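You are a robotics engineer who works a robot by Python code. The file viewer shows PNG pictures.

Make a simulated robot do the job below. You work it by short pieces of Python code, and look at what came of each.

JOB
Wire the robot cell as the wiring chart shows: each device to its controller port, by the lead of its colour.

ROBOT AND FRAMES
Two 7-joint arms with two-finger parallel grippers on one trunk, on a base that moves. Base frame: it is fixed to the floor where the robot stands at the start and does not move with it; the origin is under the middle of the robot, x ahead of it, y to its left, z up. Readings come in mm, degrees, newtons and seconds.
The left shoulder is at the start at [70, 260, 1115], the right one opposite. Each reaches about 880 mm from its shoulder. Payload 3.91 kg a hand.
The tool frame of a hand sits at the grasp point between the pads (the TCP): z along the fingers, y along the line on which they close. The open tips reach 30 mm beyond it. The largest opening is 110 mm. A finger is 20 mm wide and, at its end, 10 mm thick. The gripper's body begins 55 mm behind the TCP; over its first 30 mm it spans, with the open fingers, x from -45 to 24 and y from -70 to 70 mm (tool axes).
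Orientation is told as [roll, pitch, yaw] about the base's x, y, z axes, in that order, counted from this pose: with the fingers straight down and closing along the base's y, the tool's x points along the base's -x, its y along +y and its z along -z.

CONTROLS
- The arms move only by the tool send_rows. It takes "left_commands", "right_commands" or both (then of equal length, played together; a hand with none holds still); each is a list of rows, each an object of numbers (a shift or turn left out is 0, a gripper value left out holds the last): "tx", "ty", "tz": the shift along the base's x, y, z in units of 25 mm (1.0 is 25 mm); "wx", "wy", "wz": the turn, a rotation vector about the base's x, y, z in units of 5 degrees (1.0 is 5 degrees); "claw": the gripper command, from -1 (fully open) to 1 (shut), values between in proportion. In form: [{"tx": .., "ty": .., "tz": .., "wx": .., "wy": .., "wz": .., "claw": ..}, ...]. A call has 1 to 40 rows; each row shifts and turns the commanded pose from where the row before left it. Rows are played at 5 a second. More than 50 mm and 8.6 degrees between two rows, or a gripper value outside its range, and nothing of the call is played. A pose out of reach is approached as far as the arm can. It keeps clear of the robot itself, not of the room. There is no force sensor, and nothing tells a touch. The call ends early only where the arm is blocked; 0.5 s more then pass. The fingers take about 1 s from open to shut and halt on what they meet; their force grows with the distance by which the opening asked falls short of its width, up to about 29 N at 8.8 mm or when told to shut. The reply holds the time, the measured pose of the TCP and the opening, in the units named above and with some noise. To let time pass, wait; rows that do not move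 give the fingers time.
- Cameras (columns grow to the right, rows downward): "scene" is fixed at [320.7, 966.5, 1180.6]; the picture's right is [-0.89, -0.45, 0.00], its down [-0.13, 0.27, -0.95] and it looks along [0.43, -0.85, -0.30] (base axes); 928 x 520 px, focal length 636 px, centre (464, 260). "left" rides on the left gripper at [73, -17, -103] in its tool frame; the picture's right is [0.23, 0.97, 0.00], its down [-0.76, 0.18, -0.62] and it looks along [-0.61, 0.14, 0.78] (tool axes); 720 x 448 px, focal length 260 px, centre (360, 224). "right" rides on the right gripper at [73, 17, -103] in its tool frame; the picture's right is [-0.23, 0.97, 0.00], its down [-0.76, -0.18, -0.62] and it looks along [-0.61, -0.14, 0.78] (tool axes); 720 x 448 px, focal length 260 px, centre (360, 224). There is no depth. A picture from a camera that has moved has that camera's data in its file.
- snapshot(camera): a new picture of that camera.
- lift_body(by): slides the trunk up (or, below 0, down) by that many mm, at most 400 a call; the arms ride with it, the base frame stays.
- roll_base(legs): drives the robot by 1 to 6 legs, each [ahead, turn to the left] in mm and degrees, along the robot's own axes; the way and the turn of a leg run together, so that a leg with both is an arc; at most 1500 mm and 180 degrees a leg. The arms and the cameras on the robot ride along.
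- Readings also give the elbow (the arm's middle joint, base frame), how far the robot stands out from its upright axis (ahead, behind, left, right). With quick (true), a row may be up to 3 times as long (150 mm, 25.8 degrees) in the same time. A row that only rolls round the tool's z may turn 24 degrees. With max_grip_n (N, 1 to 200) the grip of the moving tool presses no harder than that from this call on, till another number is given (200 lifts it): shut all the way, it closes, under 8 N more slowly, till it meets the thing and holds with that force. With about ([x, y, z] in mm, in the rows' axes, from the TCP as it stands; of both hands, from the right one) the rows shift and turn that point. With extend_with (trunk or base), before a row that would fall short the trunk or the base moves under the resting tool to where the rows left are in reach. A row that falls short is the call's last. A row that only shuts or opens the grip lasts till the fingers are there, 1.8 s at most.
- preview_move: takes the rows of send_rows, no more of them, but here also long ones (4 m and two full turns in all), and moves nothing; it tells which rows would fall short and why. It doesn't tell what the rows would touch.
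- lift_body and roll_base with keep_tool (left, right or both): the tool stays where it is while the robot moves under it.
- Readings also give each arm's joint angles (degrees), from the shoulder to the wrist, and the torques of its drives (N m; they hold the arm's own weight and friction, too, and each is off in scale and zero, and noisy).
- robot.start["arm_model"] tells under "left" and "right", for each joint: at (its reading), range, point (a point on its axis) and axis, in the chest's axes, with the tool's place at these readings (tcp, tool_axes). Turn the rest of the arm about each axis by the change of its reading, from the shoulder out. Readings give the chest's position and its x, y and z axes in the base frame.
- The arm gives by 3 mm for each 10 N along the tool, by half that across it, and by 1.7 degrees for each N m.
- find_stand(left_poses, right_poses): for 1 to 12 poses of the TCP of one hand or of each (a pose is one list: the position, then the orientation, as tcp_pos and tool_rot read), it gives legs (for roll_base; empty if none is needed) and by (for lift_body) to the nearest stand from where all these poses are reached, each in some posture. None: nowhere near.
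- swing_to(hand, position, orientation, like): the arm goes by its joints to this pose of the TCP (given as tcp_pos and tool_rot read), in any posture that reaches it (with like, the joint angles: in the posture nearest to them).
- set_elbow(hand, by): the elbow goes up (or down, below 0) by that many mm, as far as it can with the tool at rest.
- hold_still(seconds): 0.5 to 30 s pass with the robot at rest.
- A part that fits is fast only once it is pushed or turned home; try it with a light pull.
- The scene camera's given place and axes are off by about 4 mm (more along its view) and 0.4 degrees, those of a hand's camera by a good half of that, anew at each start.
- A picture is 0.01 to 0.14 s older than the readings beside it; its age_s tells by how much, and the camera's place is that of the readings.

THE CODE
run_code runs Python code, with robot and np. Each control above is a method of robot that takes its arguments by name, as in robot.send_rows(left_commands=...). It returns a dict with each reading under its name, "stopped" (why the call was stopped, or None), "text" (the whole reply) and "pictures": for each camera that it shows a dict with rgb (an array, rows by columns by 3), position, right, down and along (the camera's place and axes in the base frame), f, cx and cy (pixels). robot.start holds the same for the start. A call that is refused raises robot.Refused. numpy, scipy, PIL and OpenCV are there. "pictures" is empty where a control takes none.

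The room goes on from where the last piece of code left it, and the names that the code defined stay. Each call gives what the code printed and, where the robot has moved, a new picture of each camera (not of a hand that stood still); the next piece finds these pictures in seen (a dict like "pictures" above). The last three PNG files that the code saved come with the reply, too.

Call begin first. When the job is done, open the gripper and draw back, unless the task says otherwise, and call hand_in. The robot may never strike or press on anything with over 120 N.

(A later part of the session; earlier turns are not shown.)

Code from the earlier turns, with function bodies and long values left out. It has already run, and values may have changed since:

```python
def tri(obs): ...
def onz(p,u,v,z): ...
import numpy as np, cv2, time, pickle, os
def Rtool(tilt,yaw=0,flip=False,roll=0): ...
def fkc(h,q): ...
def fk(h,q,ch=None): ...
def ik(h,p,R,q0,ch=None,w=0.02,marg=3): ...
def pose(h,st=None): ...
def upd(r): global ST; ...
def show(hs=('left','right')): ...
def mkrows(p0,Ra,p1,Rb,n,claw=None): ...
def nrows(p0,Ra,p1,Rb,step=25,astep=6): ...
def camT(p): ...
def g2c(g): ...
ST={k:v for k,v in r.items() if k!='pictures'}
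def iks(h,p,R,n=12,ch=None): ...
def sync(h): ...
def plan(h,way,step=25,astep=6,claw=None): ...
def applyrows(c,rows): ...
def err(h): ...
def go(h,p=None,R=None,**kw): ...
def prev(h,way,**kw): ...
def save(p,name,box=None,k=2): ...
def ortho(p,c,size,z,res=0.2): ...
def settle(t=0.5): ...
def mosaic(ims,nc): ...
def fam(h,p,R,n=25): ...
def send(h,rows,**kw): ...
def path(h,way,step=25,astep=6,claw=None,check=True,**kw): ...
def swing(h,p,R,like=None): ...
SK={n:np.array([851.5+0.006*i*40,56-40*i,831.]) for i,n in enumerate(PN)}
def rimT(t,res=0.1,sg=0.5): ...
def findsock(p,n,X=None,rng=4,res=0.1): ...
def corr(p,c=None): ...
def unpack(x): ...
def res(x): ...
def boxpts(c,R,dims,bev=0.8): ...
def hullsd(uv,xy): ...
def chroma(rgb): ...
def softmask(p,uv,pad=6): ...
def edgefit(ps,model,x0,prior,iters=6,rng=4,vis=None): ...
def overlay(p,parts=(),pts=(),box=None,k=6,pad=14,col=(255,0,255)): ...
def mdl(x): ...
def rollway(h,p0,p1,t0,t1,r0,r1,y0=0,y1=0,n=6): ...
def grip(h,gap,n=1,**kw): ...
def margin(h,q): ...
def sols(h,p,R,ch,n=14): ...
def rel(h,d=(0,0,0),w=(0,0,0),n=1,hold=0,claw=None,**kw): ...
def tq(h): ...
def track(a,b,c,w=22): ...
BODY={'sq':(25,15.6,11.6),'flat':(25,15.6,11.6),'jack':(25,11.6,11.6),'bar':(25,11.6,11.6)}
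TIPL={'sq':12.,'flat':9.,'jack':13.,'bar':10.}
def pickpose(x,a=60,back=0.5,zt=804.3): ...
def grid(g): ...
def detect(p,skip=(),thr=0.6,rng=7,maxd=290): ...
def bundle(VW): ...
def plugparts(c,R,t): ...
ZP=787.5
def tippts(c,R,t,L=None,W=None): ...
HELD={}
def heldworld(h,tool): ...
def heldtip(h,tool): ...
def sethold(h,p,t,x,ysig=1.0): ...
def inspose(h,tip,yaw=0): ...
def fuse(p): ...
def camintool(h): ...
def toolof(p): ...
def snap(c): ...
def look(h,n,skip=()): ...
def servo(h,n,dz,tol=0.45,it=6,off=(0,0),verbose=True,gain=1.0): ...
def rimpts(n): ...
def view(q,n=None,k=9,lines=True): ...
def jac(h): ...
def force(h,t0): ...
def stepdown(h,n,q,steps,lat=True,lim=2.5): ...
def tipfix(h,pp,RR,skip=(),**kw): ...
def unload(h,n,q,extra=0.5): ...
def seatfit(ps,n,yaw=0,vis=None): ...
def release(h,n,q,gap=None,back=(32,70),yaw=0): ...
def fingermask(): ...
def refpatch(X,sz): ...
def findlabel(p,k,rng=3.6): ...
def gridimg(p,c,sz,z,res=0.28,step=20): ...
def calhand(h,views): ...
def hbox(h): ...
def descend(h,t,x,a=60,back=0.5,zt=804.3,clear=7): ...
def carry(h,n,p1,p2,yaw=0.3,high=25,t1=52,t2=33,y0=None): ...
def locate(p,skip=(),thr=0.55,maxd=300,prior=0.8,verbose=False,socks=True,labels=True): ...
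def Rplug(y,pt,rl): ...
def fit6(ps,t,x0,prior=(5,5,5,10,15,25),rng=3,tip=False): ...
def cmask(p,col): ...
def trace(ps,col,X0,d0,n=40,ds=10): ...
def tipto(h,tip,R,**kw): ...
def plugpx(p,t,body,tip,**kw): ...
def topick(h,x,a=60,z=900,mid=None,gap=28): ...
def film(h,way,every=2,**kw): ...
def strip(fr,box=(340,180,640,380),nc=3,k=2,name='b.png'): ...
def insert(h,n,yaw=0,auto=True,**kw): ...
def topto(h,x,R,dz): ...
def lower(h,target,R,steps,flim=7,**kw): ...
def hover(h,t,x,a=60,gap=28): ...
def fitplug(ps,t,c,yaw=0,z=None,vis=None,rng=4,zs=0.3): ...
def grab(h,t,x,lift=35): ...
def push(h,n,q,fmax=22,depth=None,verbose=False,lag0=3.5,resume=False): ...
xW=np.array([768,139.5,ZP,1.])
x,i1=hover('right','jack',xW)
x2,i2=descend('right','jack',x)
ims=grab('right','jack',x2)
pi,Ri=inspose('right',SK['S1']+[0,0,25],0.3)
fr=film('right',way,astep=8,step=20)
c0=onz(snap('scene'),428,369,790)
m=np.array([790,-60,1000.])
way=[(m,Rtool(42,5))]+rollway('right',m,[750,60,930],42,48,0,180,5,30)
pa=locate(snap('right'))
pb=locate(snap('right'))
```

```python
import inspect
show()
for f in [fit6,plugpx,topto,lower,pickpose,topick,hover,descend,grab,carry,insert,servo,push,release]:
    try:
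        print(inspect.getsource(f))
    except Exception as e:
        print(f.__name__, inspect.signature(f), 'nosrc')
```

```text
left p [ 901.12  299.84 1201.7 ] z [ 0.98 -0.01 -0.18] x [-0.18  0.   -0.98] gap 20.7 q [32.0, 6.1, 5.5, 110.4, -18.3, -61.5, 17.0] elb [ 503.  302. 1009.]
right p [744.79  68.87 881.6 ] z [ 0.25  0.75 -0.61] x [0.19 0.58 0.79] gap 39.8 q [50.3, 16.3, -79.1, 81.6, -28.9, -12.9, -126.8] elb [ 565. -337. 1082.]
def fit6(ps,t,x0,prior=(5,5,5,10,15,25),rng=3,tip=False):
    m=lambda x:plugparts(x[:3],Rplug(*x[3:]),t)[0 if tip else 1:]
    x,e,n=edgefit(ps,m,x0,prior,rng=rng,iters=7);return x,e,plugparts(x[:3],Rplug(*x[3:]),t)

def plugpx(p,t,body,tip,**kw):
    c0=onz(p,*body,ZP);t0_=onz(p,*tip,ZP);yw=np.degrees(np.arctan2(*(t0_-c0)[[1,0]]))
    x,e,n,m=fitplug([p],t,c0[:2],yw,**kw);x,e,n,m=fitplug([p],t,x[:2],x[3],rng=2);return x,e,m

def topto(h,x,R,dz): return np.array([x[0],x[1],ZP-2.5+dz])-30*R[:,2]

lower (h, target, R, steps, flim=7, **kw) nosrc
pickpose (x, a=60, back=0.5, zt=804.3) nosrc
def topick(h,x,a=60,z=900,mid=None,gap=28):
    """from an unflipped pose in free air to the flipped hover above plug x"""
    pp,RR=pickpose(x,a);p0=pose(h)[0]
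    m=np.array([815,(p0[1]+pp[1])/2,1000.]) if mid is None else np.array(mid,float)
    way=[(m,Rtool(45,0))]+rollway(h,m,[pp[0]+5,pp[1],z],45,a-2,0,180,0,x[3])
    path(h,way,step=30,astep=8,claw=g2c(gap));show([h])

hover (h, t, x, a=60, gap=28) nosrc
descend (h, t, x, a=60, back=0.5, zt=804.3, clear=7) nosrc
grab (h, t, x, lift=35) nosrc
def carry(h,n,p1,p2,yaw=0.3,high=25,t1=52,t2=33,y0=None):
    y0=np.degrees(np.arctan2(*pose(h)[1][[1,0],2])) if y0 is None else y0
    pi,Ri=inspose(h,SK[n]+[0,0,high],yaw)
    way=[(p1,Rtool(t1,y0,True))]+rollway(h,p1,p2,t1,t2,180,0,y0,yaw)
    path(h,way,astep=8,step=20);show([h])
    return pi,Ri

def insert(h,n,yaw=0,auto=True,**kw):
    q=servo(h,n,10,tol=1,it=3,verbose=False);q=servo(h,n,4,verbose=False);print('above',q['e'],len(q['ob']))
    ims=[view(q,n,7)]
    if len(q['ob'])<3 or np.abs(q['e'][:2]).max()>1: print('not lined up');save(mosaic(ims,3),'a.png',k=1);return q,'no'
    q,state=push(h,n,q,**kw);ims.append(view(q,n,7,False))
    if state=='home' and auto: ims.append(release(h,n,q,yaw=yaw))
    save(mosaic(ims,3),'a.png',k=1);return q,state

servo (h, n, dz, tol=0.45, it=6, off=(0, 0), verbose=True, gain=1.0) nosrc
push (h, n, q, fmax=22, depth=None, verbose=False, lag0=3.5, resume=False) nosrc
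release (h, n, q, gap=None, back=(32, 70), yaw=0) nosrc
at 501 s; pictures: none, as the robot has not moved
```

```python
x,e,m=fit6([pa,pb],'jack',[767,87,788,87,0,0]);print(x,e)
x,e,m=fit6([pa,pb],'jack',x,rng=2);print(x,e)
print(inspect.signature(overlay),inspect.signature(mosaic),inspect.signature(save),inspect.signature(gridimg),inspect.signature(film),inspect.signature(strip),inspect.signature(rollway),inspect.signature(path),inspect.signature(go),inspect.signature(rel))
a=overlay(pa,m,box=(262,130,462,300),k=4);b=overlay(pb,m,box=(296,130,496,300),k=4)
save(mosaic([a,b],2),'a.png',k=1)
s=snap('scene');save(s['rgb'],'b.png',k=2)
save(pb['rgb'],'c.png',k=2)
```

```text
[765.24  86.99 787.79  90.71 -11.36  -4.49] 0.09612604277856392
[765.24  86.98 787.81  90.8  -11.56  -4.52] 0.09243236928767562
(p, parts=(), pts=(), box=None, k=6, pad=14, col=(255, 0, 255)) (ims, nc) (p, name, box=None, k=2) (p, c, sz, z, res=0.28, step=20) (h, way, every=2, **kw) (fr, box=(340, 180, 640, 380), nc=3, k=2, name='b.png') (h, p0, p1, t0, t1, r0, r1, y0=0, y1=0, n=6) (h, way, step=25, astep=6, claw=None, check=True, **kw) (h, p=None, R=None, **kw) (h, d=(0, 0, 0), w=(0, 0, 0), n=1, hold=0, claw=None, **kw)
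at 501 s; pictures: a.png, b.png, c.png
```

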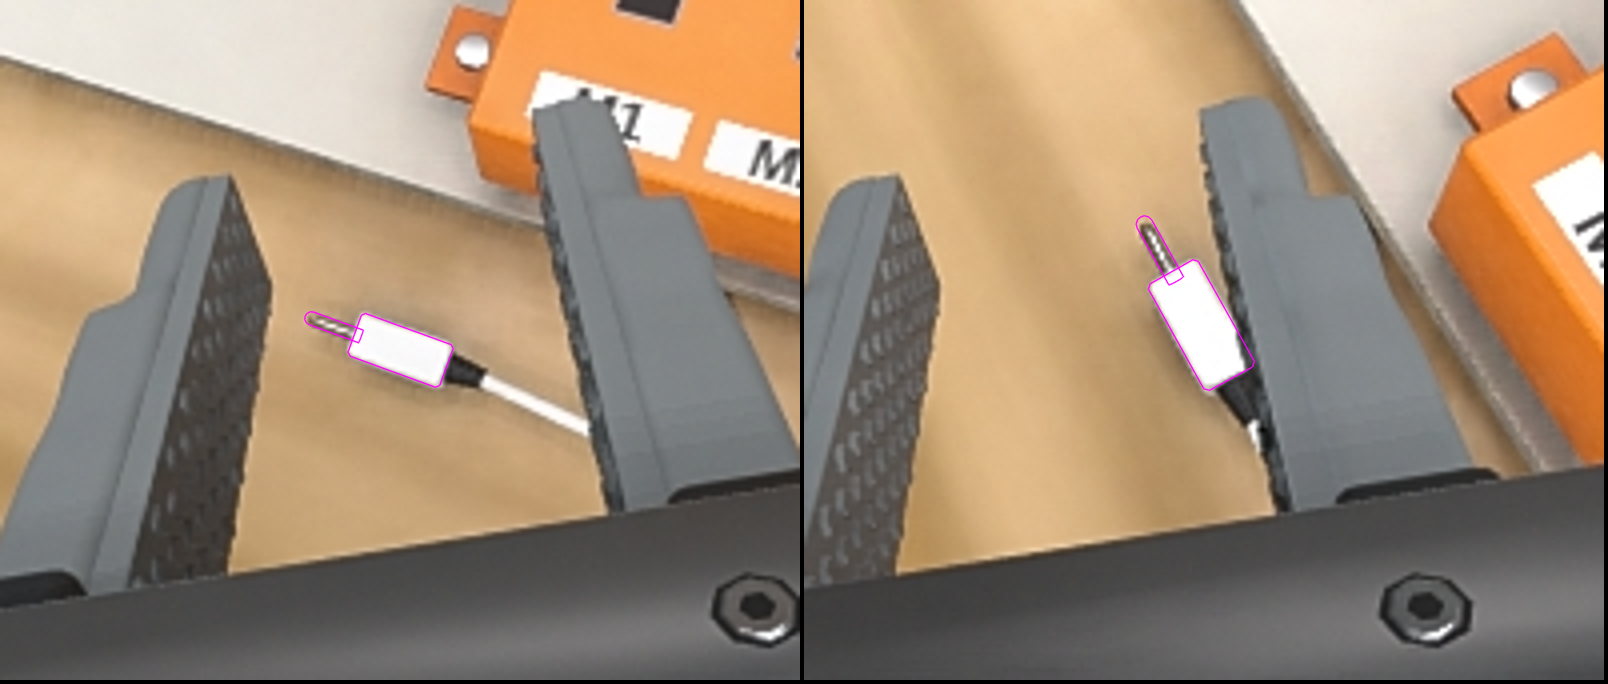

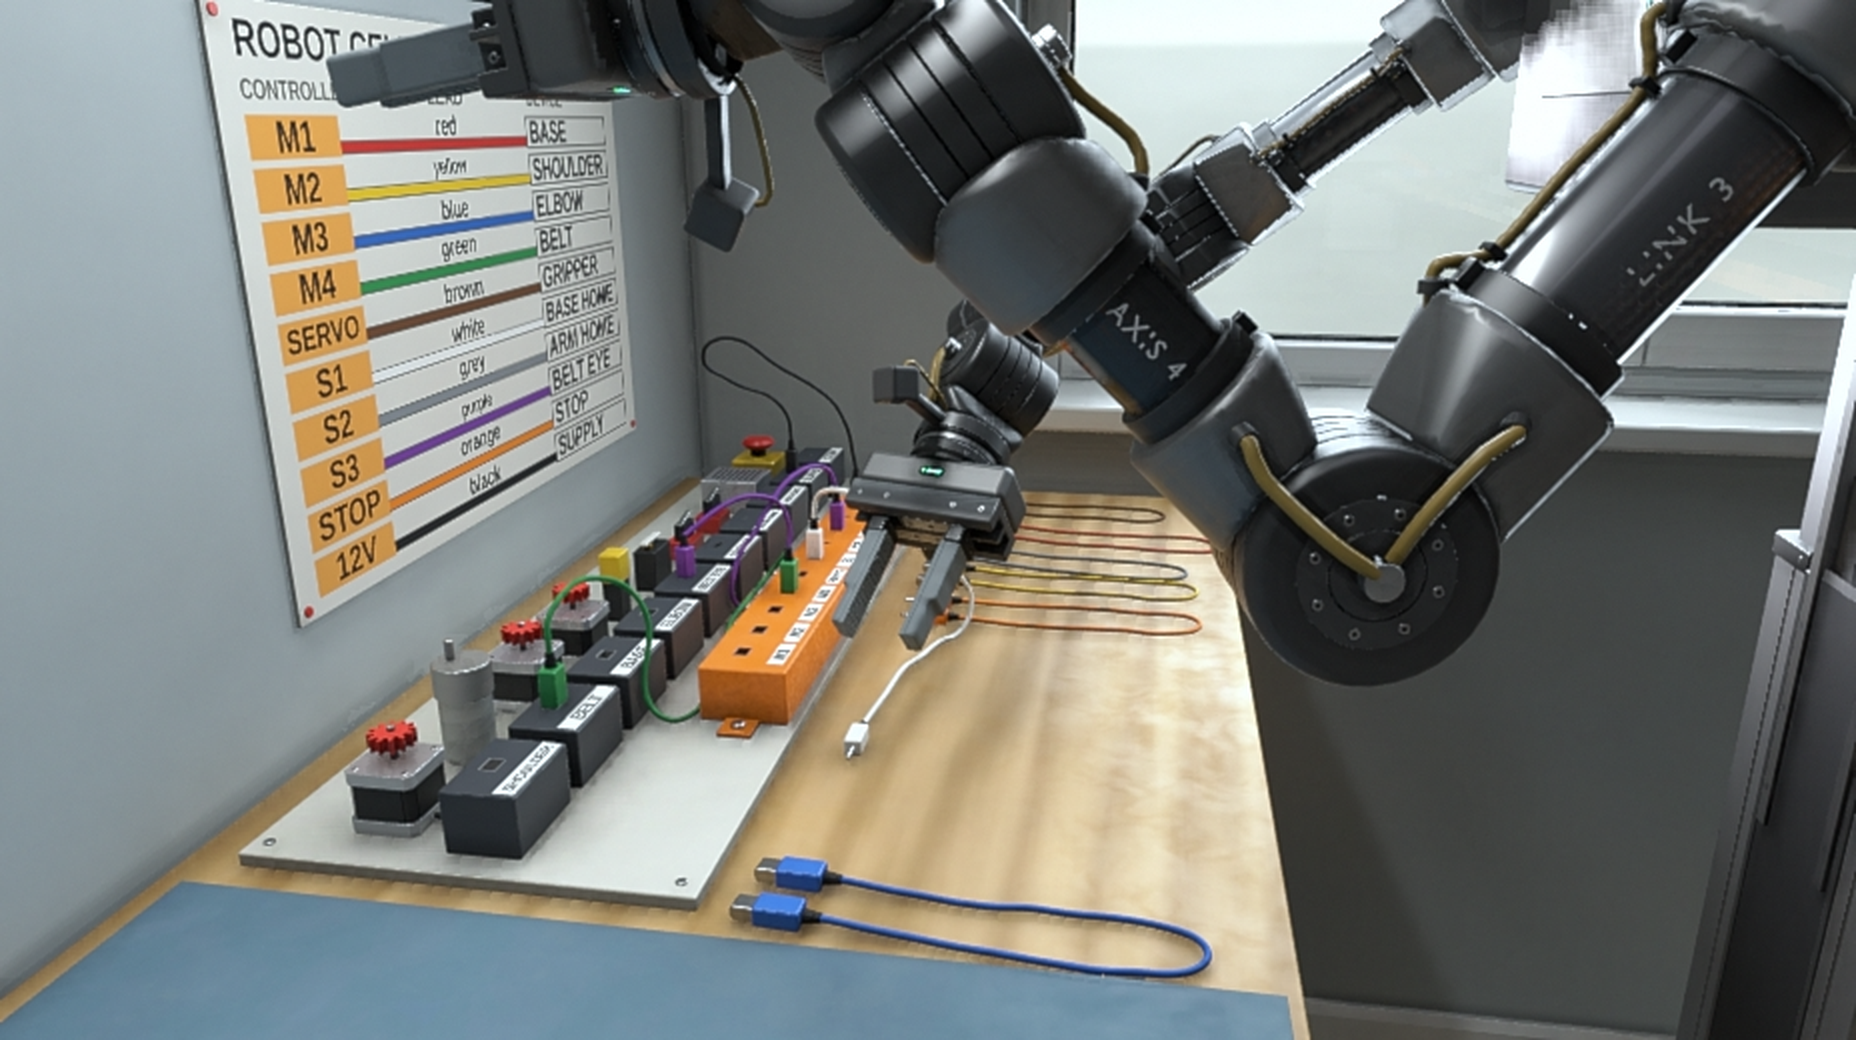

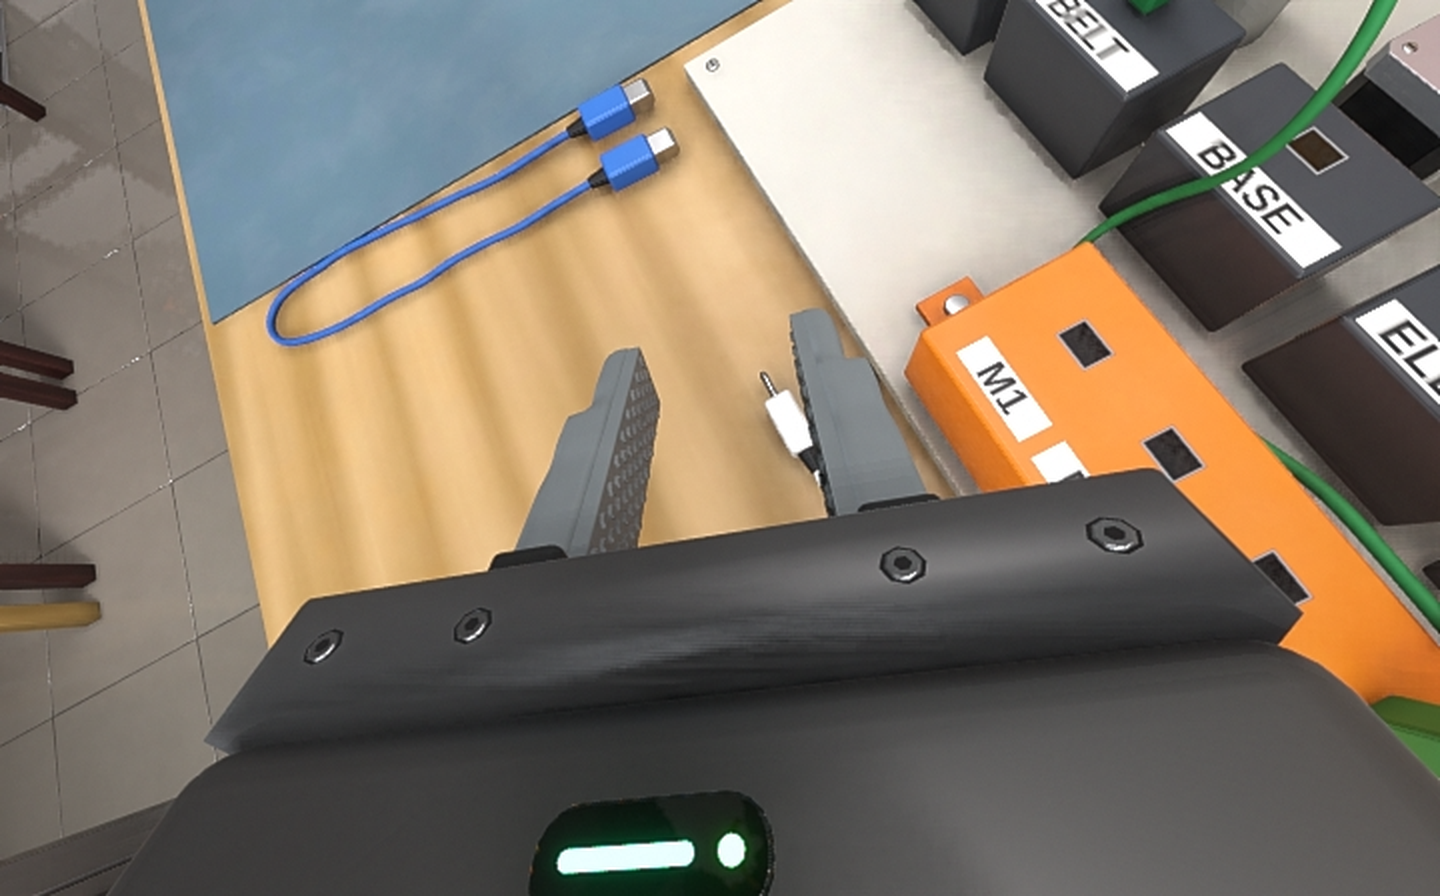

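```python
h='right'
xw=x.copy()
R=Rtool(8,90.8,True)
pt=topto(h,xw,R,45);print(pt)
way=[([755,75,890],Rtool(30,82,True)),(pt,R)]
print(prev(h,way))
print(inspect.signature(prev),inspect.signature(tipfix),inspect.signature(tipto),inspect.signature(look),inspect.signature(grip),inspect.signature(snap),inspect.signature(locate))
```

```text
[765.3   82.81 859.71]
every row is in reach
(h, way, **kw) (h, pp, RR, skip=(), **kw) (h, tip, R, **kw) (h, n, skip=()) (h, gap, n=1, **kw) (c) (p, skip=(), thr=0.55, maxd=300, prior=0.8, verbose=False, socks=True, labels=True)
at 501 s; pictures: scene
```

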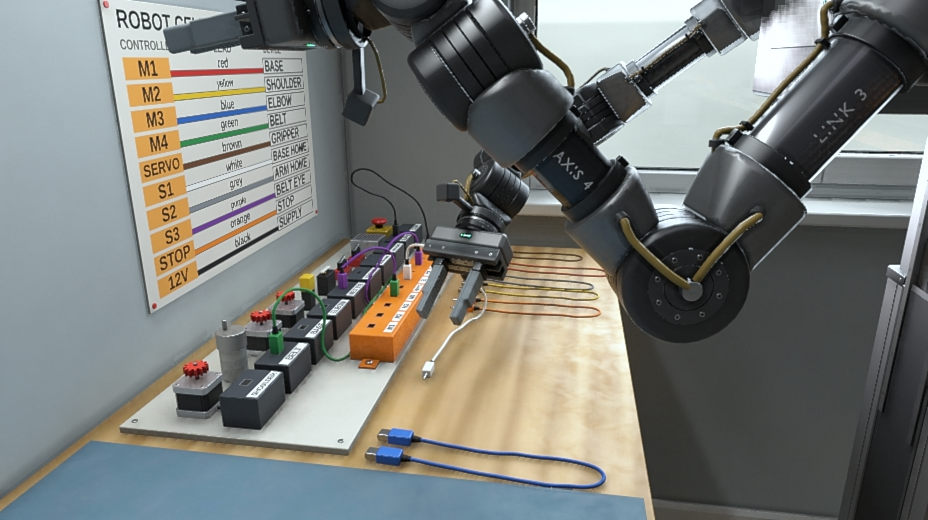

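```python
path(h,way,claw=g2c(24));show([h])
p1=locate(snap('right'),verbose=True)
x,e,m=fit6([p1],'jack',xw,prior=(3,3,0.5,10,5,25));print(x,e, toolof(p1))
save(overlay(p1,m,box=(280,130,520,330),k=4),'a.png',k=1)
```

```text
right p [763.83  82.45 858.9 ] z [-0.    0.14 -0.99] x [-0.02  0.99  0.14] gap 24.0 q [71.2, -19.0, -100.1, 30.0, -66.9, -0.3, -131.7] elb [ 603. -105. 1196.]
6 marks [-0.17 -0.16  0.06 -0.    0.02  0.12] res 0.04054403580299493
[765.12  85.22 787.83  89.53 -26.09   1.16] 0.1965104953432933 (array([763.  ,  85.4 , 859.17]), array([[-0.02,  1.  , -0.01],
       [ 0.99,  0.02,  0.14],
       [ 0.14, -0.  , -0.99]]))
at 504 s; pictures: scene, right, a.png
```

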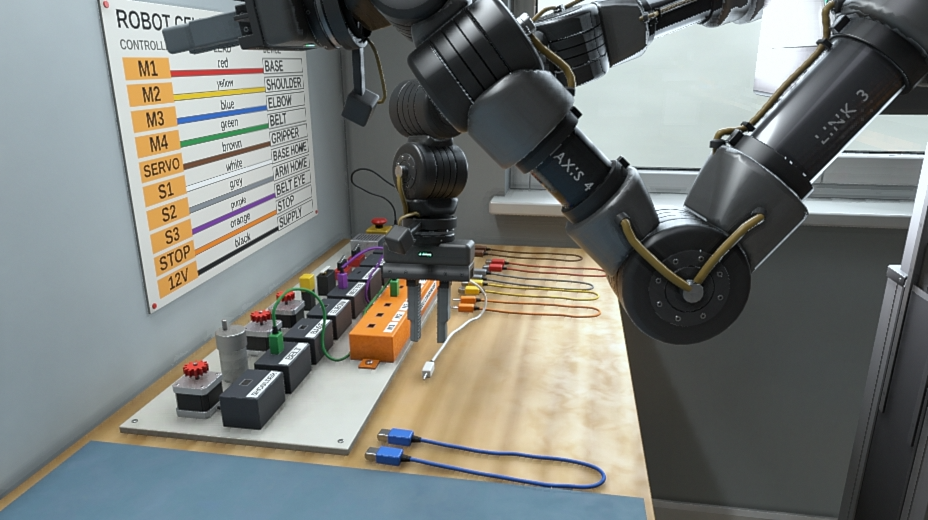

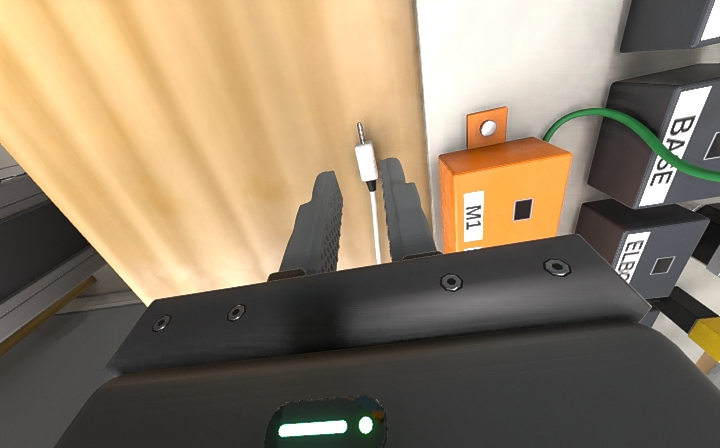

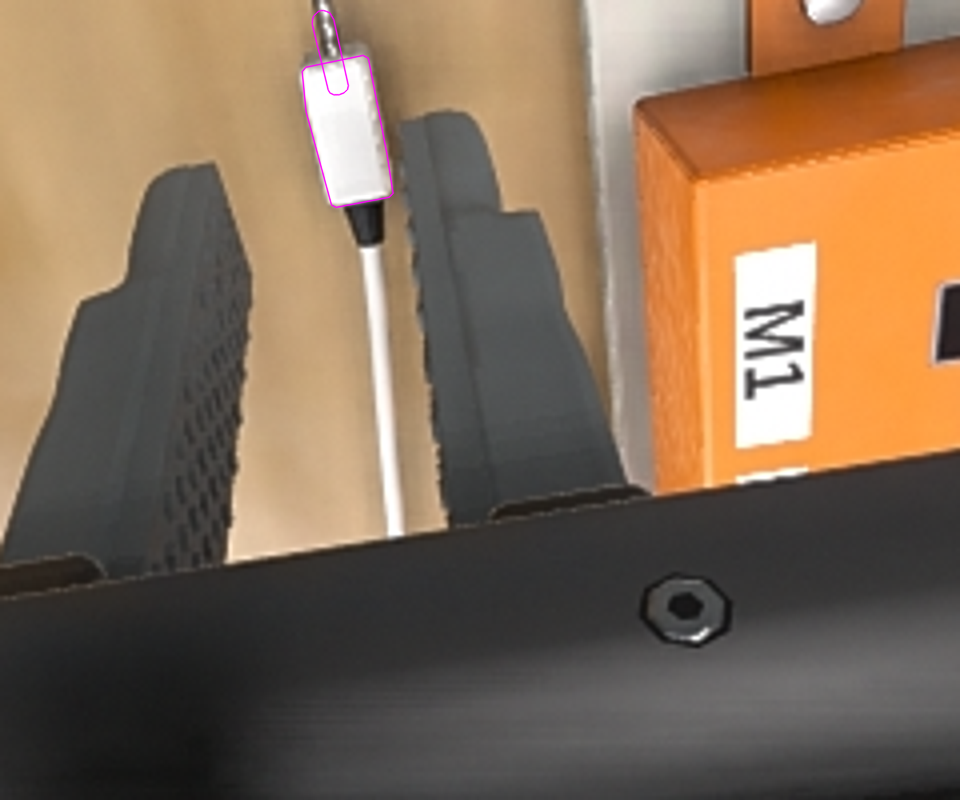

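```python
grip(h,21)
r=lower(h,topto(h,xw,R,0),R,(25,16,9,4,0));print(type(r))
p1=locate(snap('right'));print(toolof(p1)[0],topto(h,xw,R,0))
save(overlay(p1,plugparts(xw[:3],Rplug(*xw[3:]),'jack'),box=(260,100,500,300),k=4),'a.png',k=1)
```

```text
<class 'numpy.ndarray'>
[765.05  83.23 814.1 ] [765.3   82.81 814.71]
at 509 s; pictures: scene, right, a.png
```

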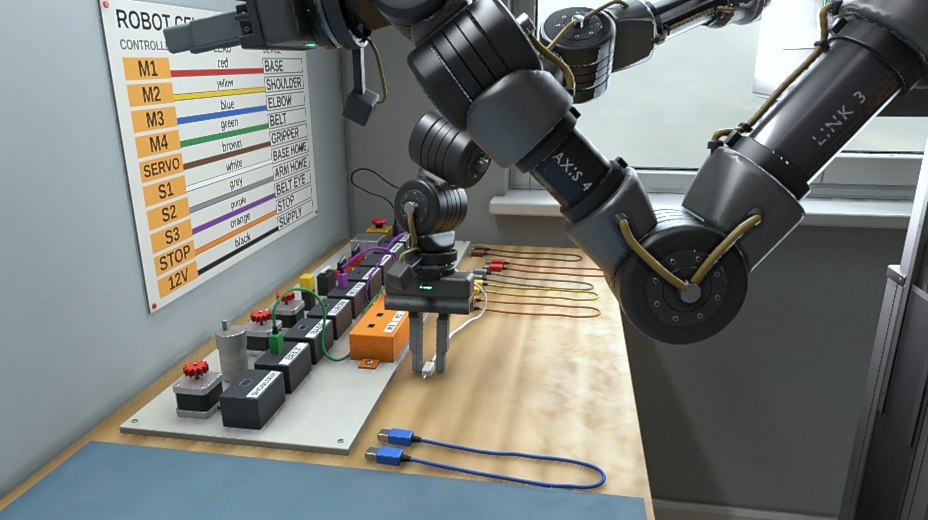

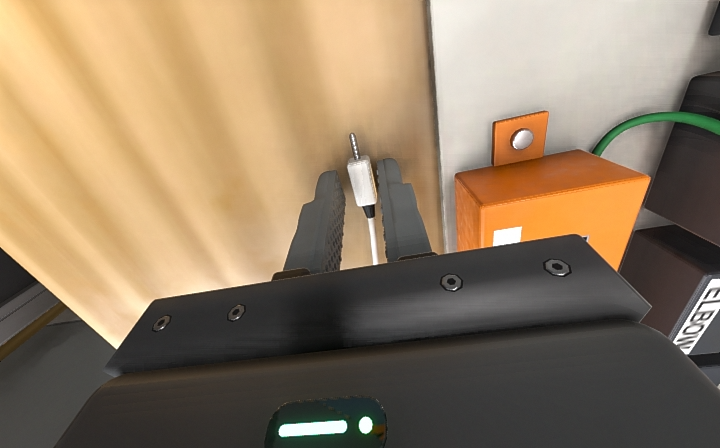

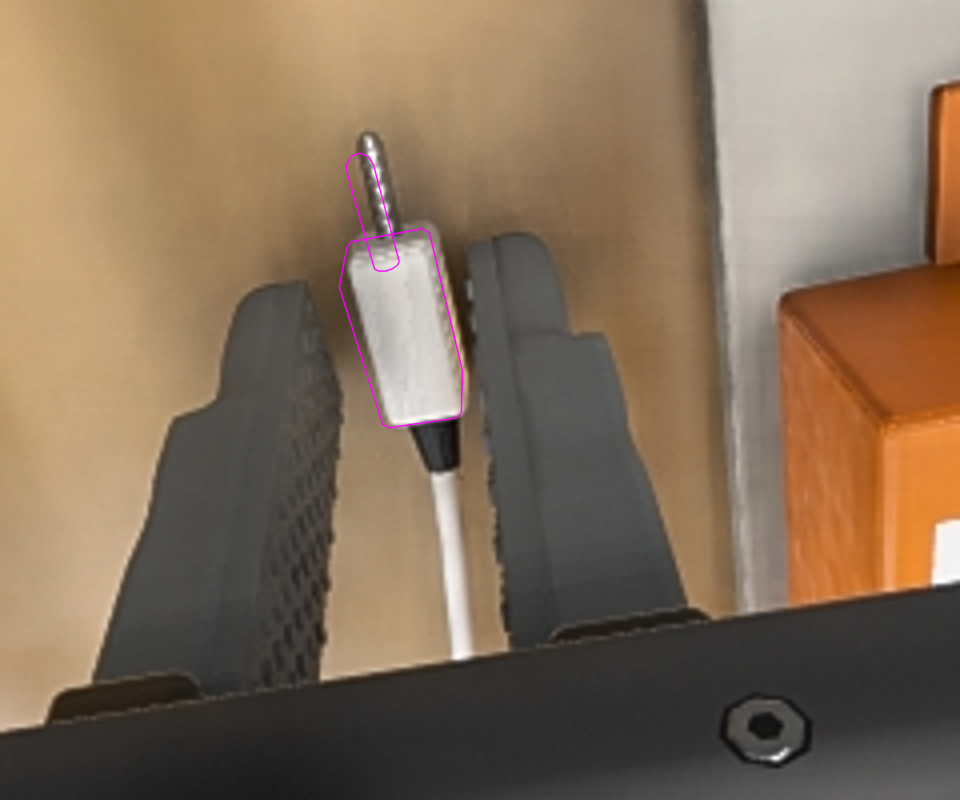

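```python
send(h,[dict(claw=1.0)]);show([h])
rel(h,(0,0,10))
R2=Rtool(8,85,True);xn=np.array([715,65.])
path(h,[(topto(h,xn,R2,10),R2)],step=15)
lower(h,topto(h,xn,R2,0),R2,(10,4,1.2))
q0=snap('right')
grip(h,18);q1=snap('right');grip(h,30);rel(h,(0,0,40),n=2)
p1=locate(snap('right'))
save(mosaic([overlay(q,box=(240,80,520,320),k=2) for q in (q0,q1,p1)],3),'a.png',k=1)
```

```text
right p [765.23  82.23 814.8 ] z [ 0.    0.14 -0.99] x [-0.01  0.99  0.14] gap 11.1 q [71.6, -23.2, -131.7, 29.6, -49.0, 22.1, -113.0] elb [ 592.  -86. 1186.]
at 515 s; pictures: scene, right, a.png
```

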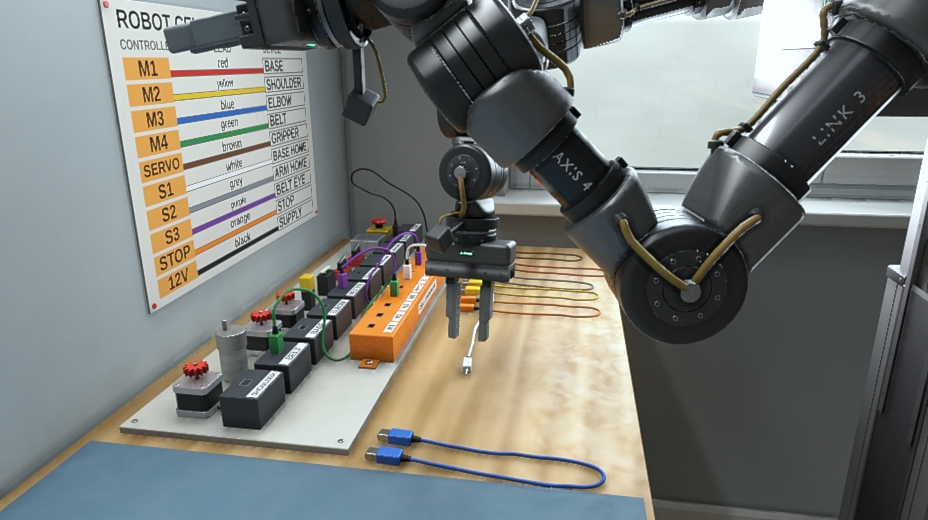

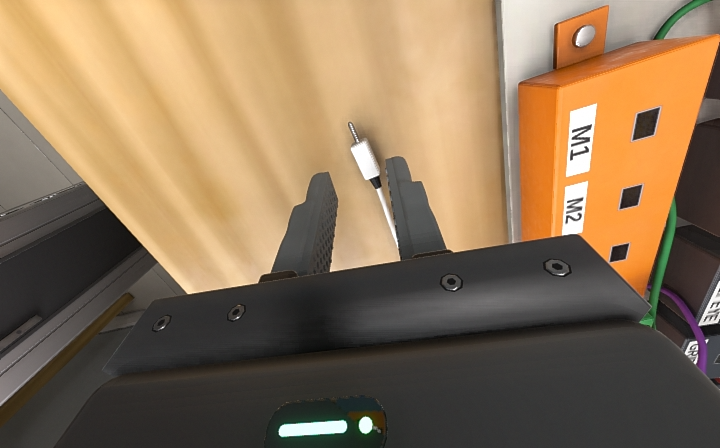

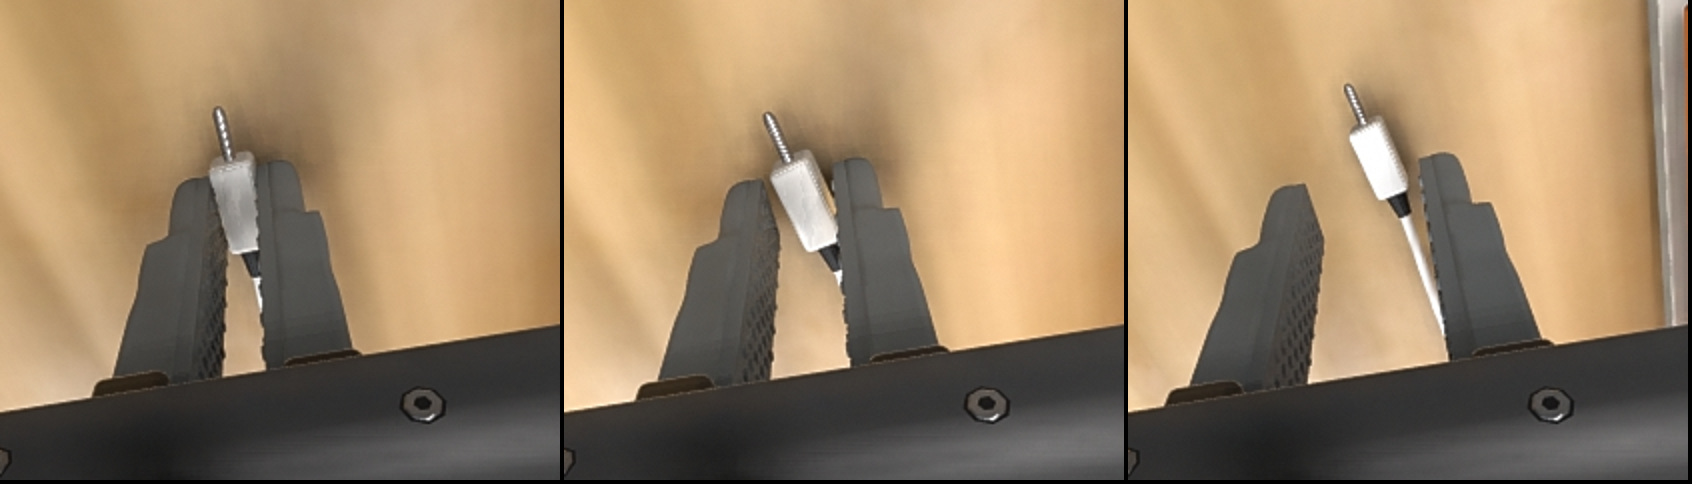

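```python
x,e,m=plugpx(p1,'jack',(366,158),(350,123));print(x,e)
x6,e,m=fit6([p1],'jack',[x[0],x[1],787.7,x[3],-8,0],prior=(3,3,0.3,10,8,10),tip=True);print(x6,e)
save(overlay(p1,m,box=(280,100,460,230),k=5),'a.png',k=1)
pp,RR=pickpose(x,55,1.5);print(pp)
way=[([712,55,885],Rtool(25,90,True)),(pp+[0,0,65],RR)]
print(prev(h,way+[(pp,RR)]))
```

```text
[715.92  64.75 787.5   96.9 ] 0.25520879689386305
[715.81  64.81 787.69  98.79   5.67   3.69] 0.25079897323953776
[718.36  44.56 806.04]
every row is in reach
at 515 s; pictures: scene, a.png
```

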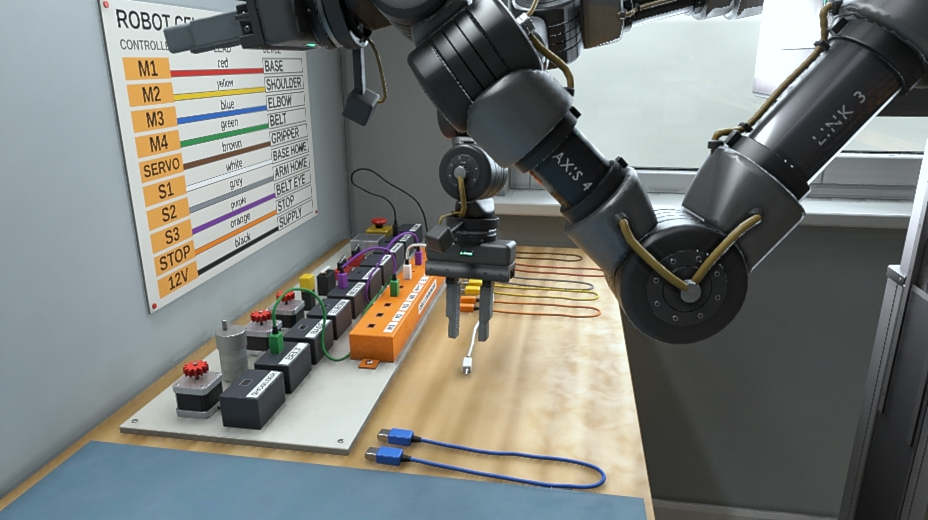

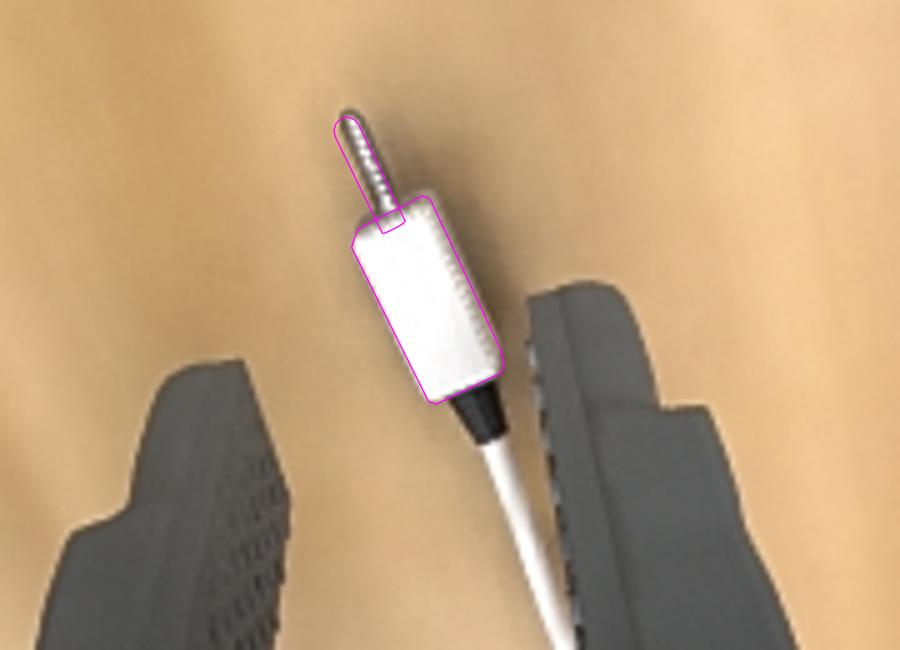

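```python
path(h,way,claw=g2c(30));show([h])
p2=locate(snap('right'))
x6,e,m=fit6([p1,p2],'jack',[x[0],x[1],788.5,x[3],-5,0],rng=4);print(x6,e)
x6,e,m=fit6([p1,p2],'jack',x6,rng=2);print(x6,e)
save(mosaic([overlay(p1,m,box=(280,100,460,230),k=4),overlay(p2,m,box=(280,130,460,260),k=4)],2),'a.png',k=1)
s=snap('scene');save(s['rgb'],'b.png',box=(330,180,630,420),k=4)
```

```text
right p [720.5   44.45 870.8 ] z [-0.1   0.81 -0.57] x [-0.08  0.57  0.82] gap 30.2 q [66.7, 15.6, -108.2, 73.6, -17.5, 20.6, -127.2] elb [ 616. -333. 1153.]
[716.08  64.66 790.73  92.54 -28.48   7.25] 0.1905775672814764
[715.94  64.64 790.76  92.02 -28.32   9.78] 0.17319334369076442
at 518 s; pictures: scene, right, a.png, b.png
```

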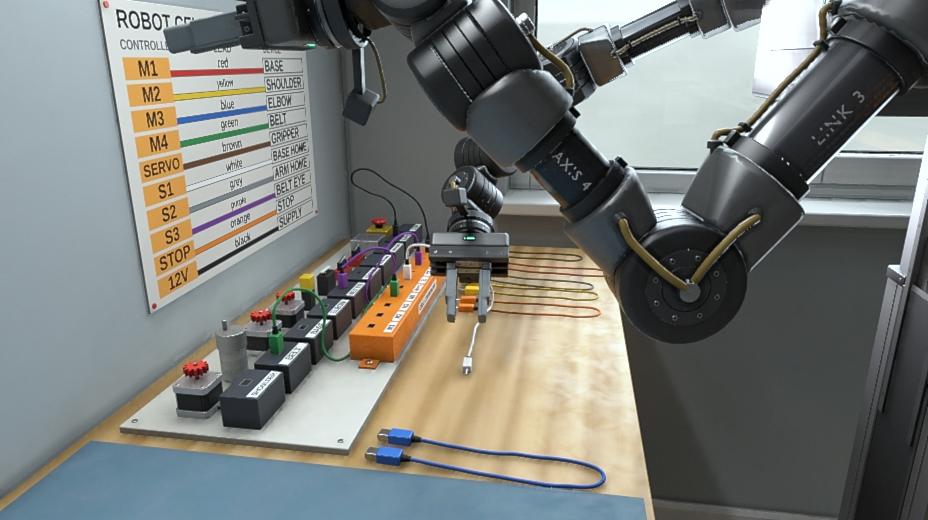

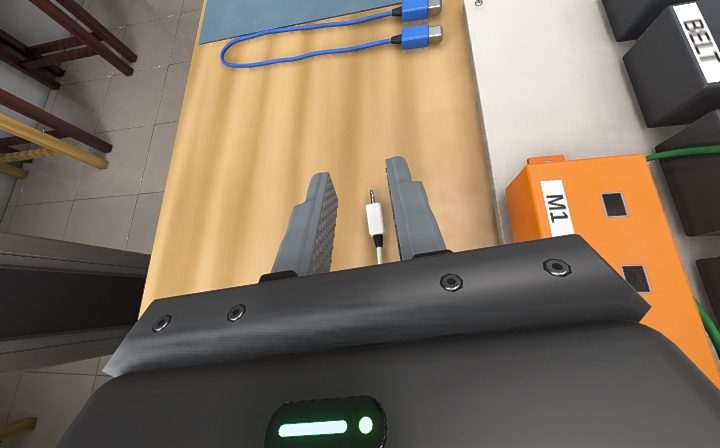

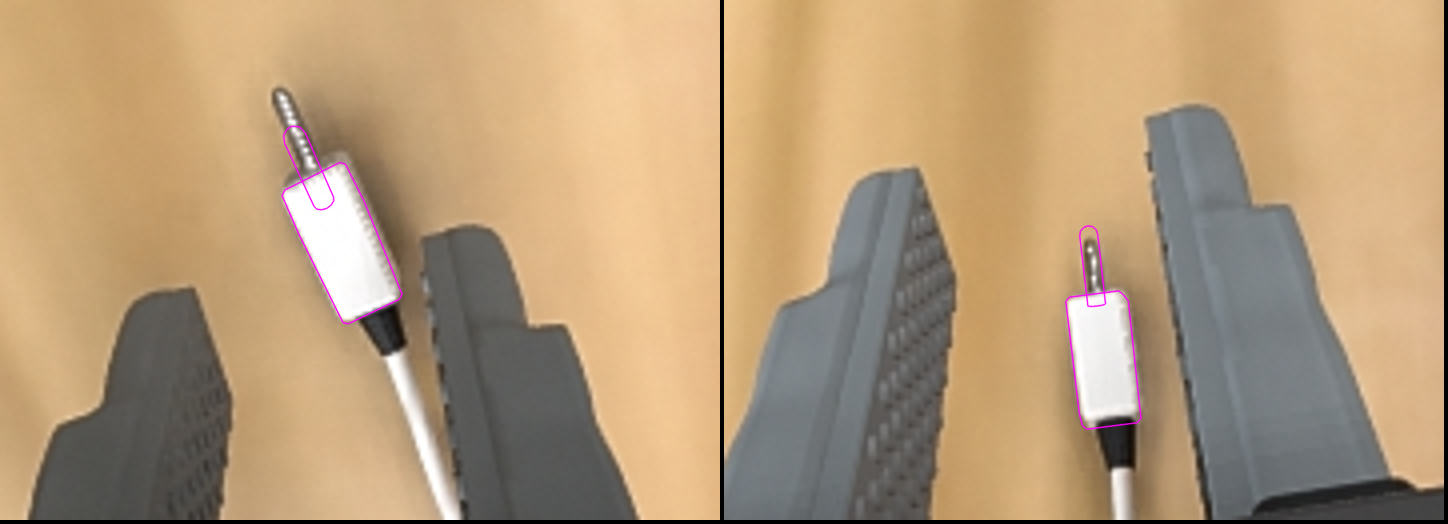

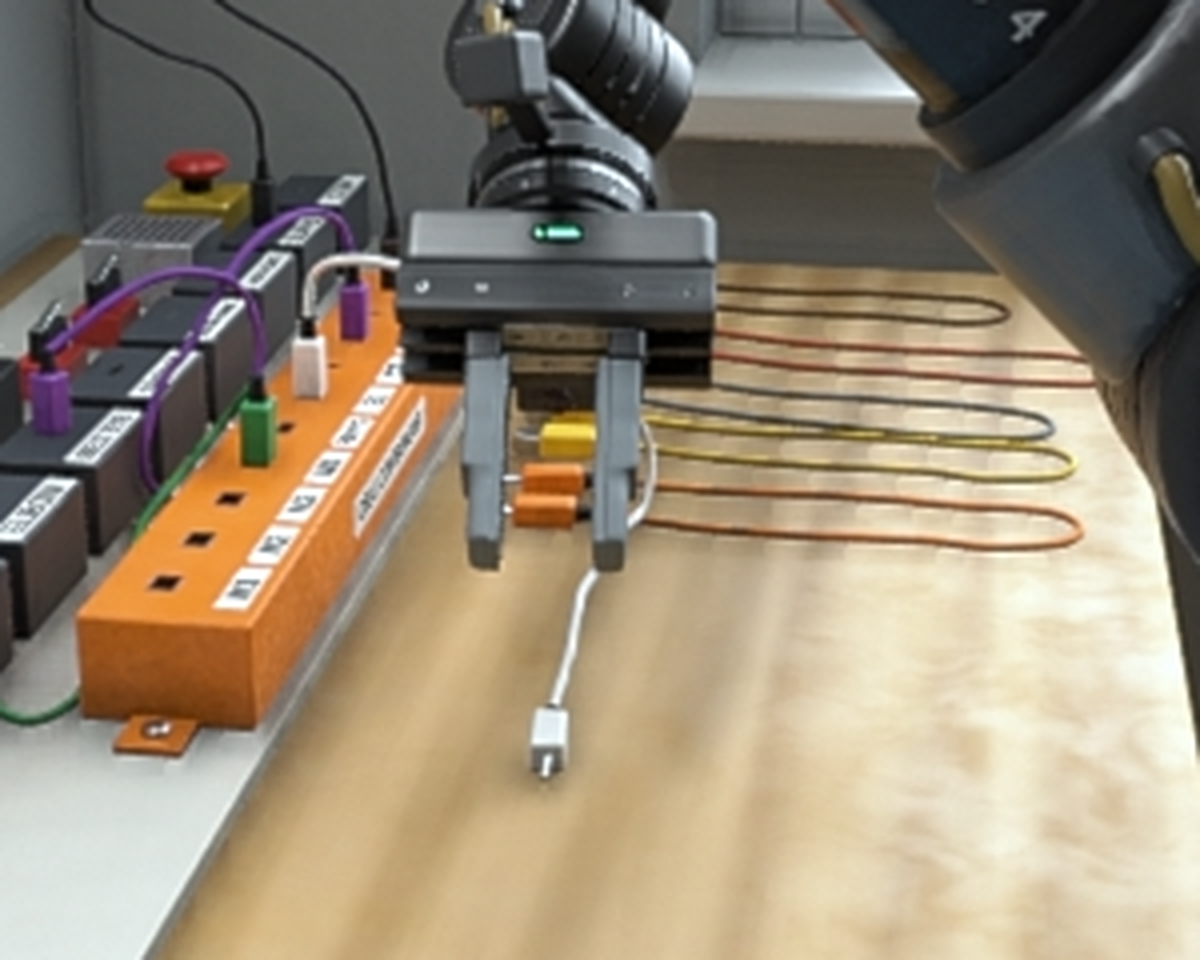

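```python
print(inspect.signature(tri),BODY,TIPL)
try:
    A=tri([(p1,349.8,122.5),(p2,372,189.5)]);B=tri([(p1,378.5,188.3),(p2,379.8,246.8)])
except Exception as ex: print(ex)
print(A,B)
x6,e,m=fit6([p1,p2],'jack',[716,65,790,96,0,0],rng=3,tip=True);print(x6,e)
save(mosaic([overlay(p1,m,box=(280,100,460,230),k=4),overlay(p2,m,box=(280,130,460,260),k=4)],2),'a.png',k=1)
```

```text
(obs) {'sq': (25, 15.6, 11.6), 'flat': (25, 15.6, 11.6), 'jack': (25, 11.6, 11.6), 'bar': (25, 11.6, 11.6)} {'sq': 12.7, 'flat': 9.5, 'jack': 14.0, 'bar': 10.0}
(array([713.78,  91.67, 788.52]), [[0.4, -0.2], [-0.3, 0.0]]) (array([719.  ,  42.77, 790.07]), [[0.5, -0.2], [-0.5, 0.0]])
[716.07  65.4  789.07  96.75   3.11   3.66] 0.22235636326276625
at 518 s; pictures: a.png
```

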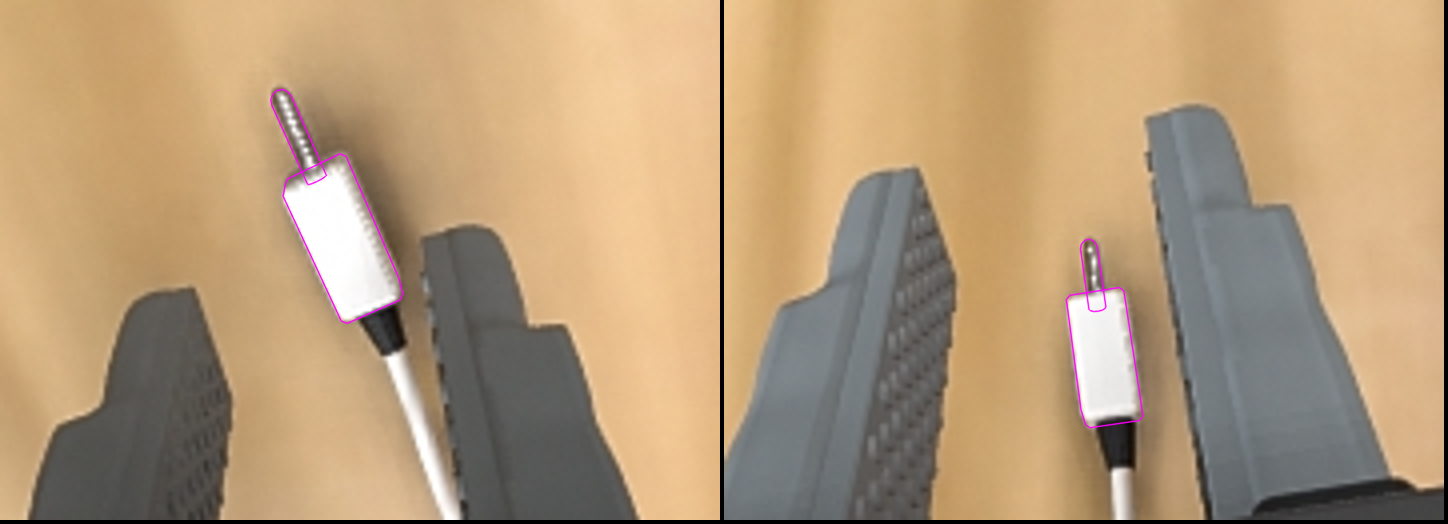

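```python
x=np.array([716.0,65.2,787.5,96.7])
x2,im=descend(h,'jack',x,a=55,back=1.5);print(x2);show([h])
save(im,'a.png',k=1)
```

```text
off [-1.27 -0.2  -0.51] F [-0.1  0.3 -0.4]
plug [715.96  65.37 787.5   96.39] 0.15
[715.96  65.37 787.5   96.39]
right p [717.73  42.88 805.7 ] z [-0.1   0.81 -0.57] x [-0.06  0.57  0.82] gap 19.0 q [60.3, 10.9, -110.4, 60.4, -14.3, 26.3, -131.1] elb [ 600. -302. 1111.]
at 522 s; pictures: scene, right, a.png
```

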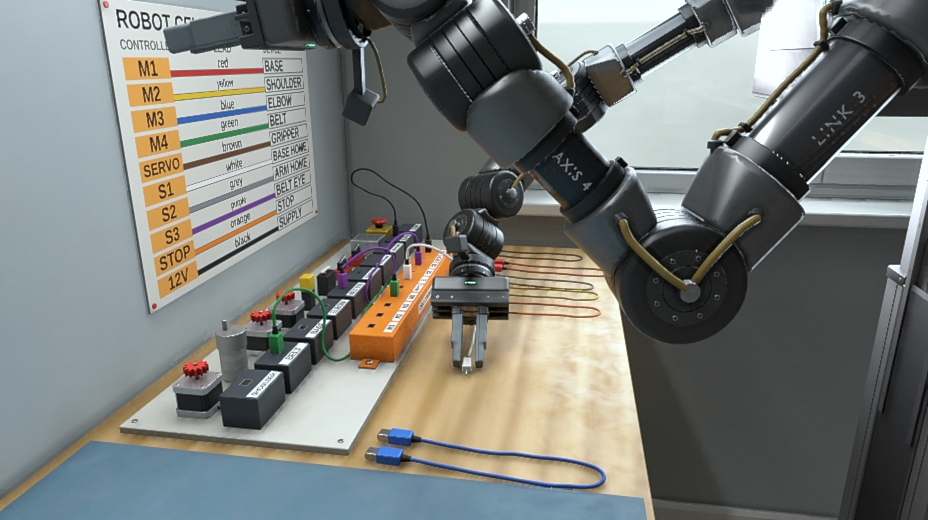

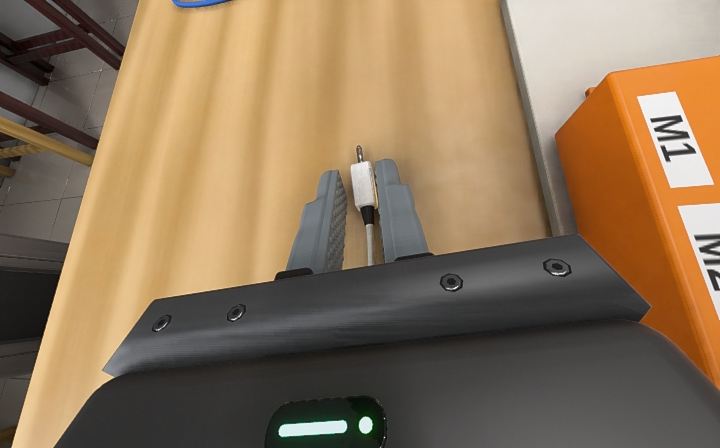

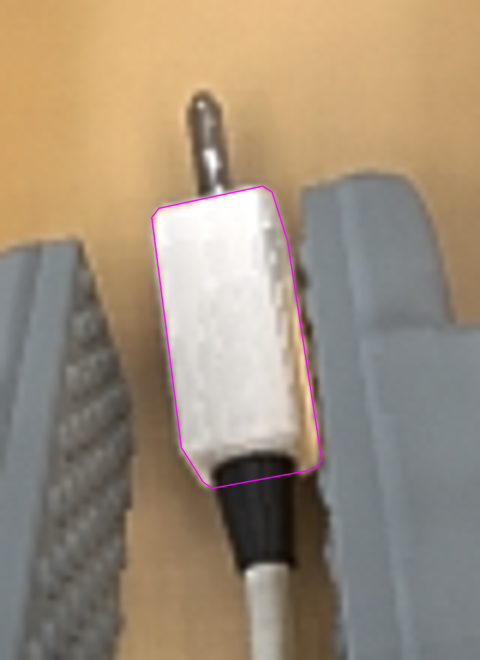

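```python
ims=grab(h,'jack',x2);print(HELD[h] if h in HELD else HELD)
way=[([722,30,900],Rtool(55,96,True)),([735,0,925],Rtool(55,50,True)),([745,-60,935],Rtool(55,0,True))]
print(prev(h,way))
fr=film(h,way,every=3,astep=8,step=20);show([h]);print(ST['stands out'])
strip(fr)
```

```text
gap 11.2 hold (array([ 0.24, -0.16]), 0.18607834235745283, 32) [-2.83 -0.36 27.14] marks 1
gap 11.2
{'t': 'jack', 'c': array([-2.83, -0.36, 27.14]), 'R': array([[ 0.58,  0.  ,  0.82],
       [-0.  , -1.  ,  0.  ],
       [ 0.82,  0.  , -0.58]])}
every row is in reach
right p [744.61 -58.72 935.5 ] z [ 0.82 -0.   -0.58] x [ 0.58 -0.01  0.82] gap 11.2 q [60.3, 18.6, -110.3, 107.2, 29.0, -87.7, -99.4] elb [ 592. -355. 1121.]
[726.0, 284.0, 371.0, 422.0]
at 529 s; pictures: scene, right, b.png
```

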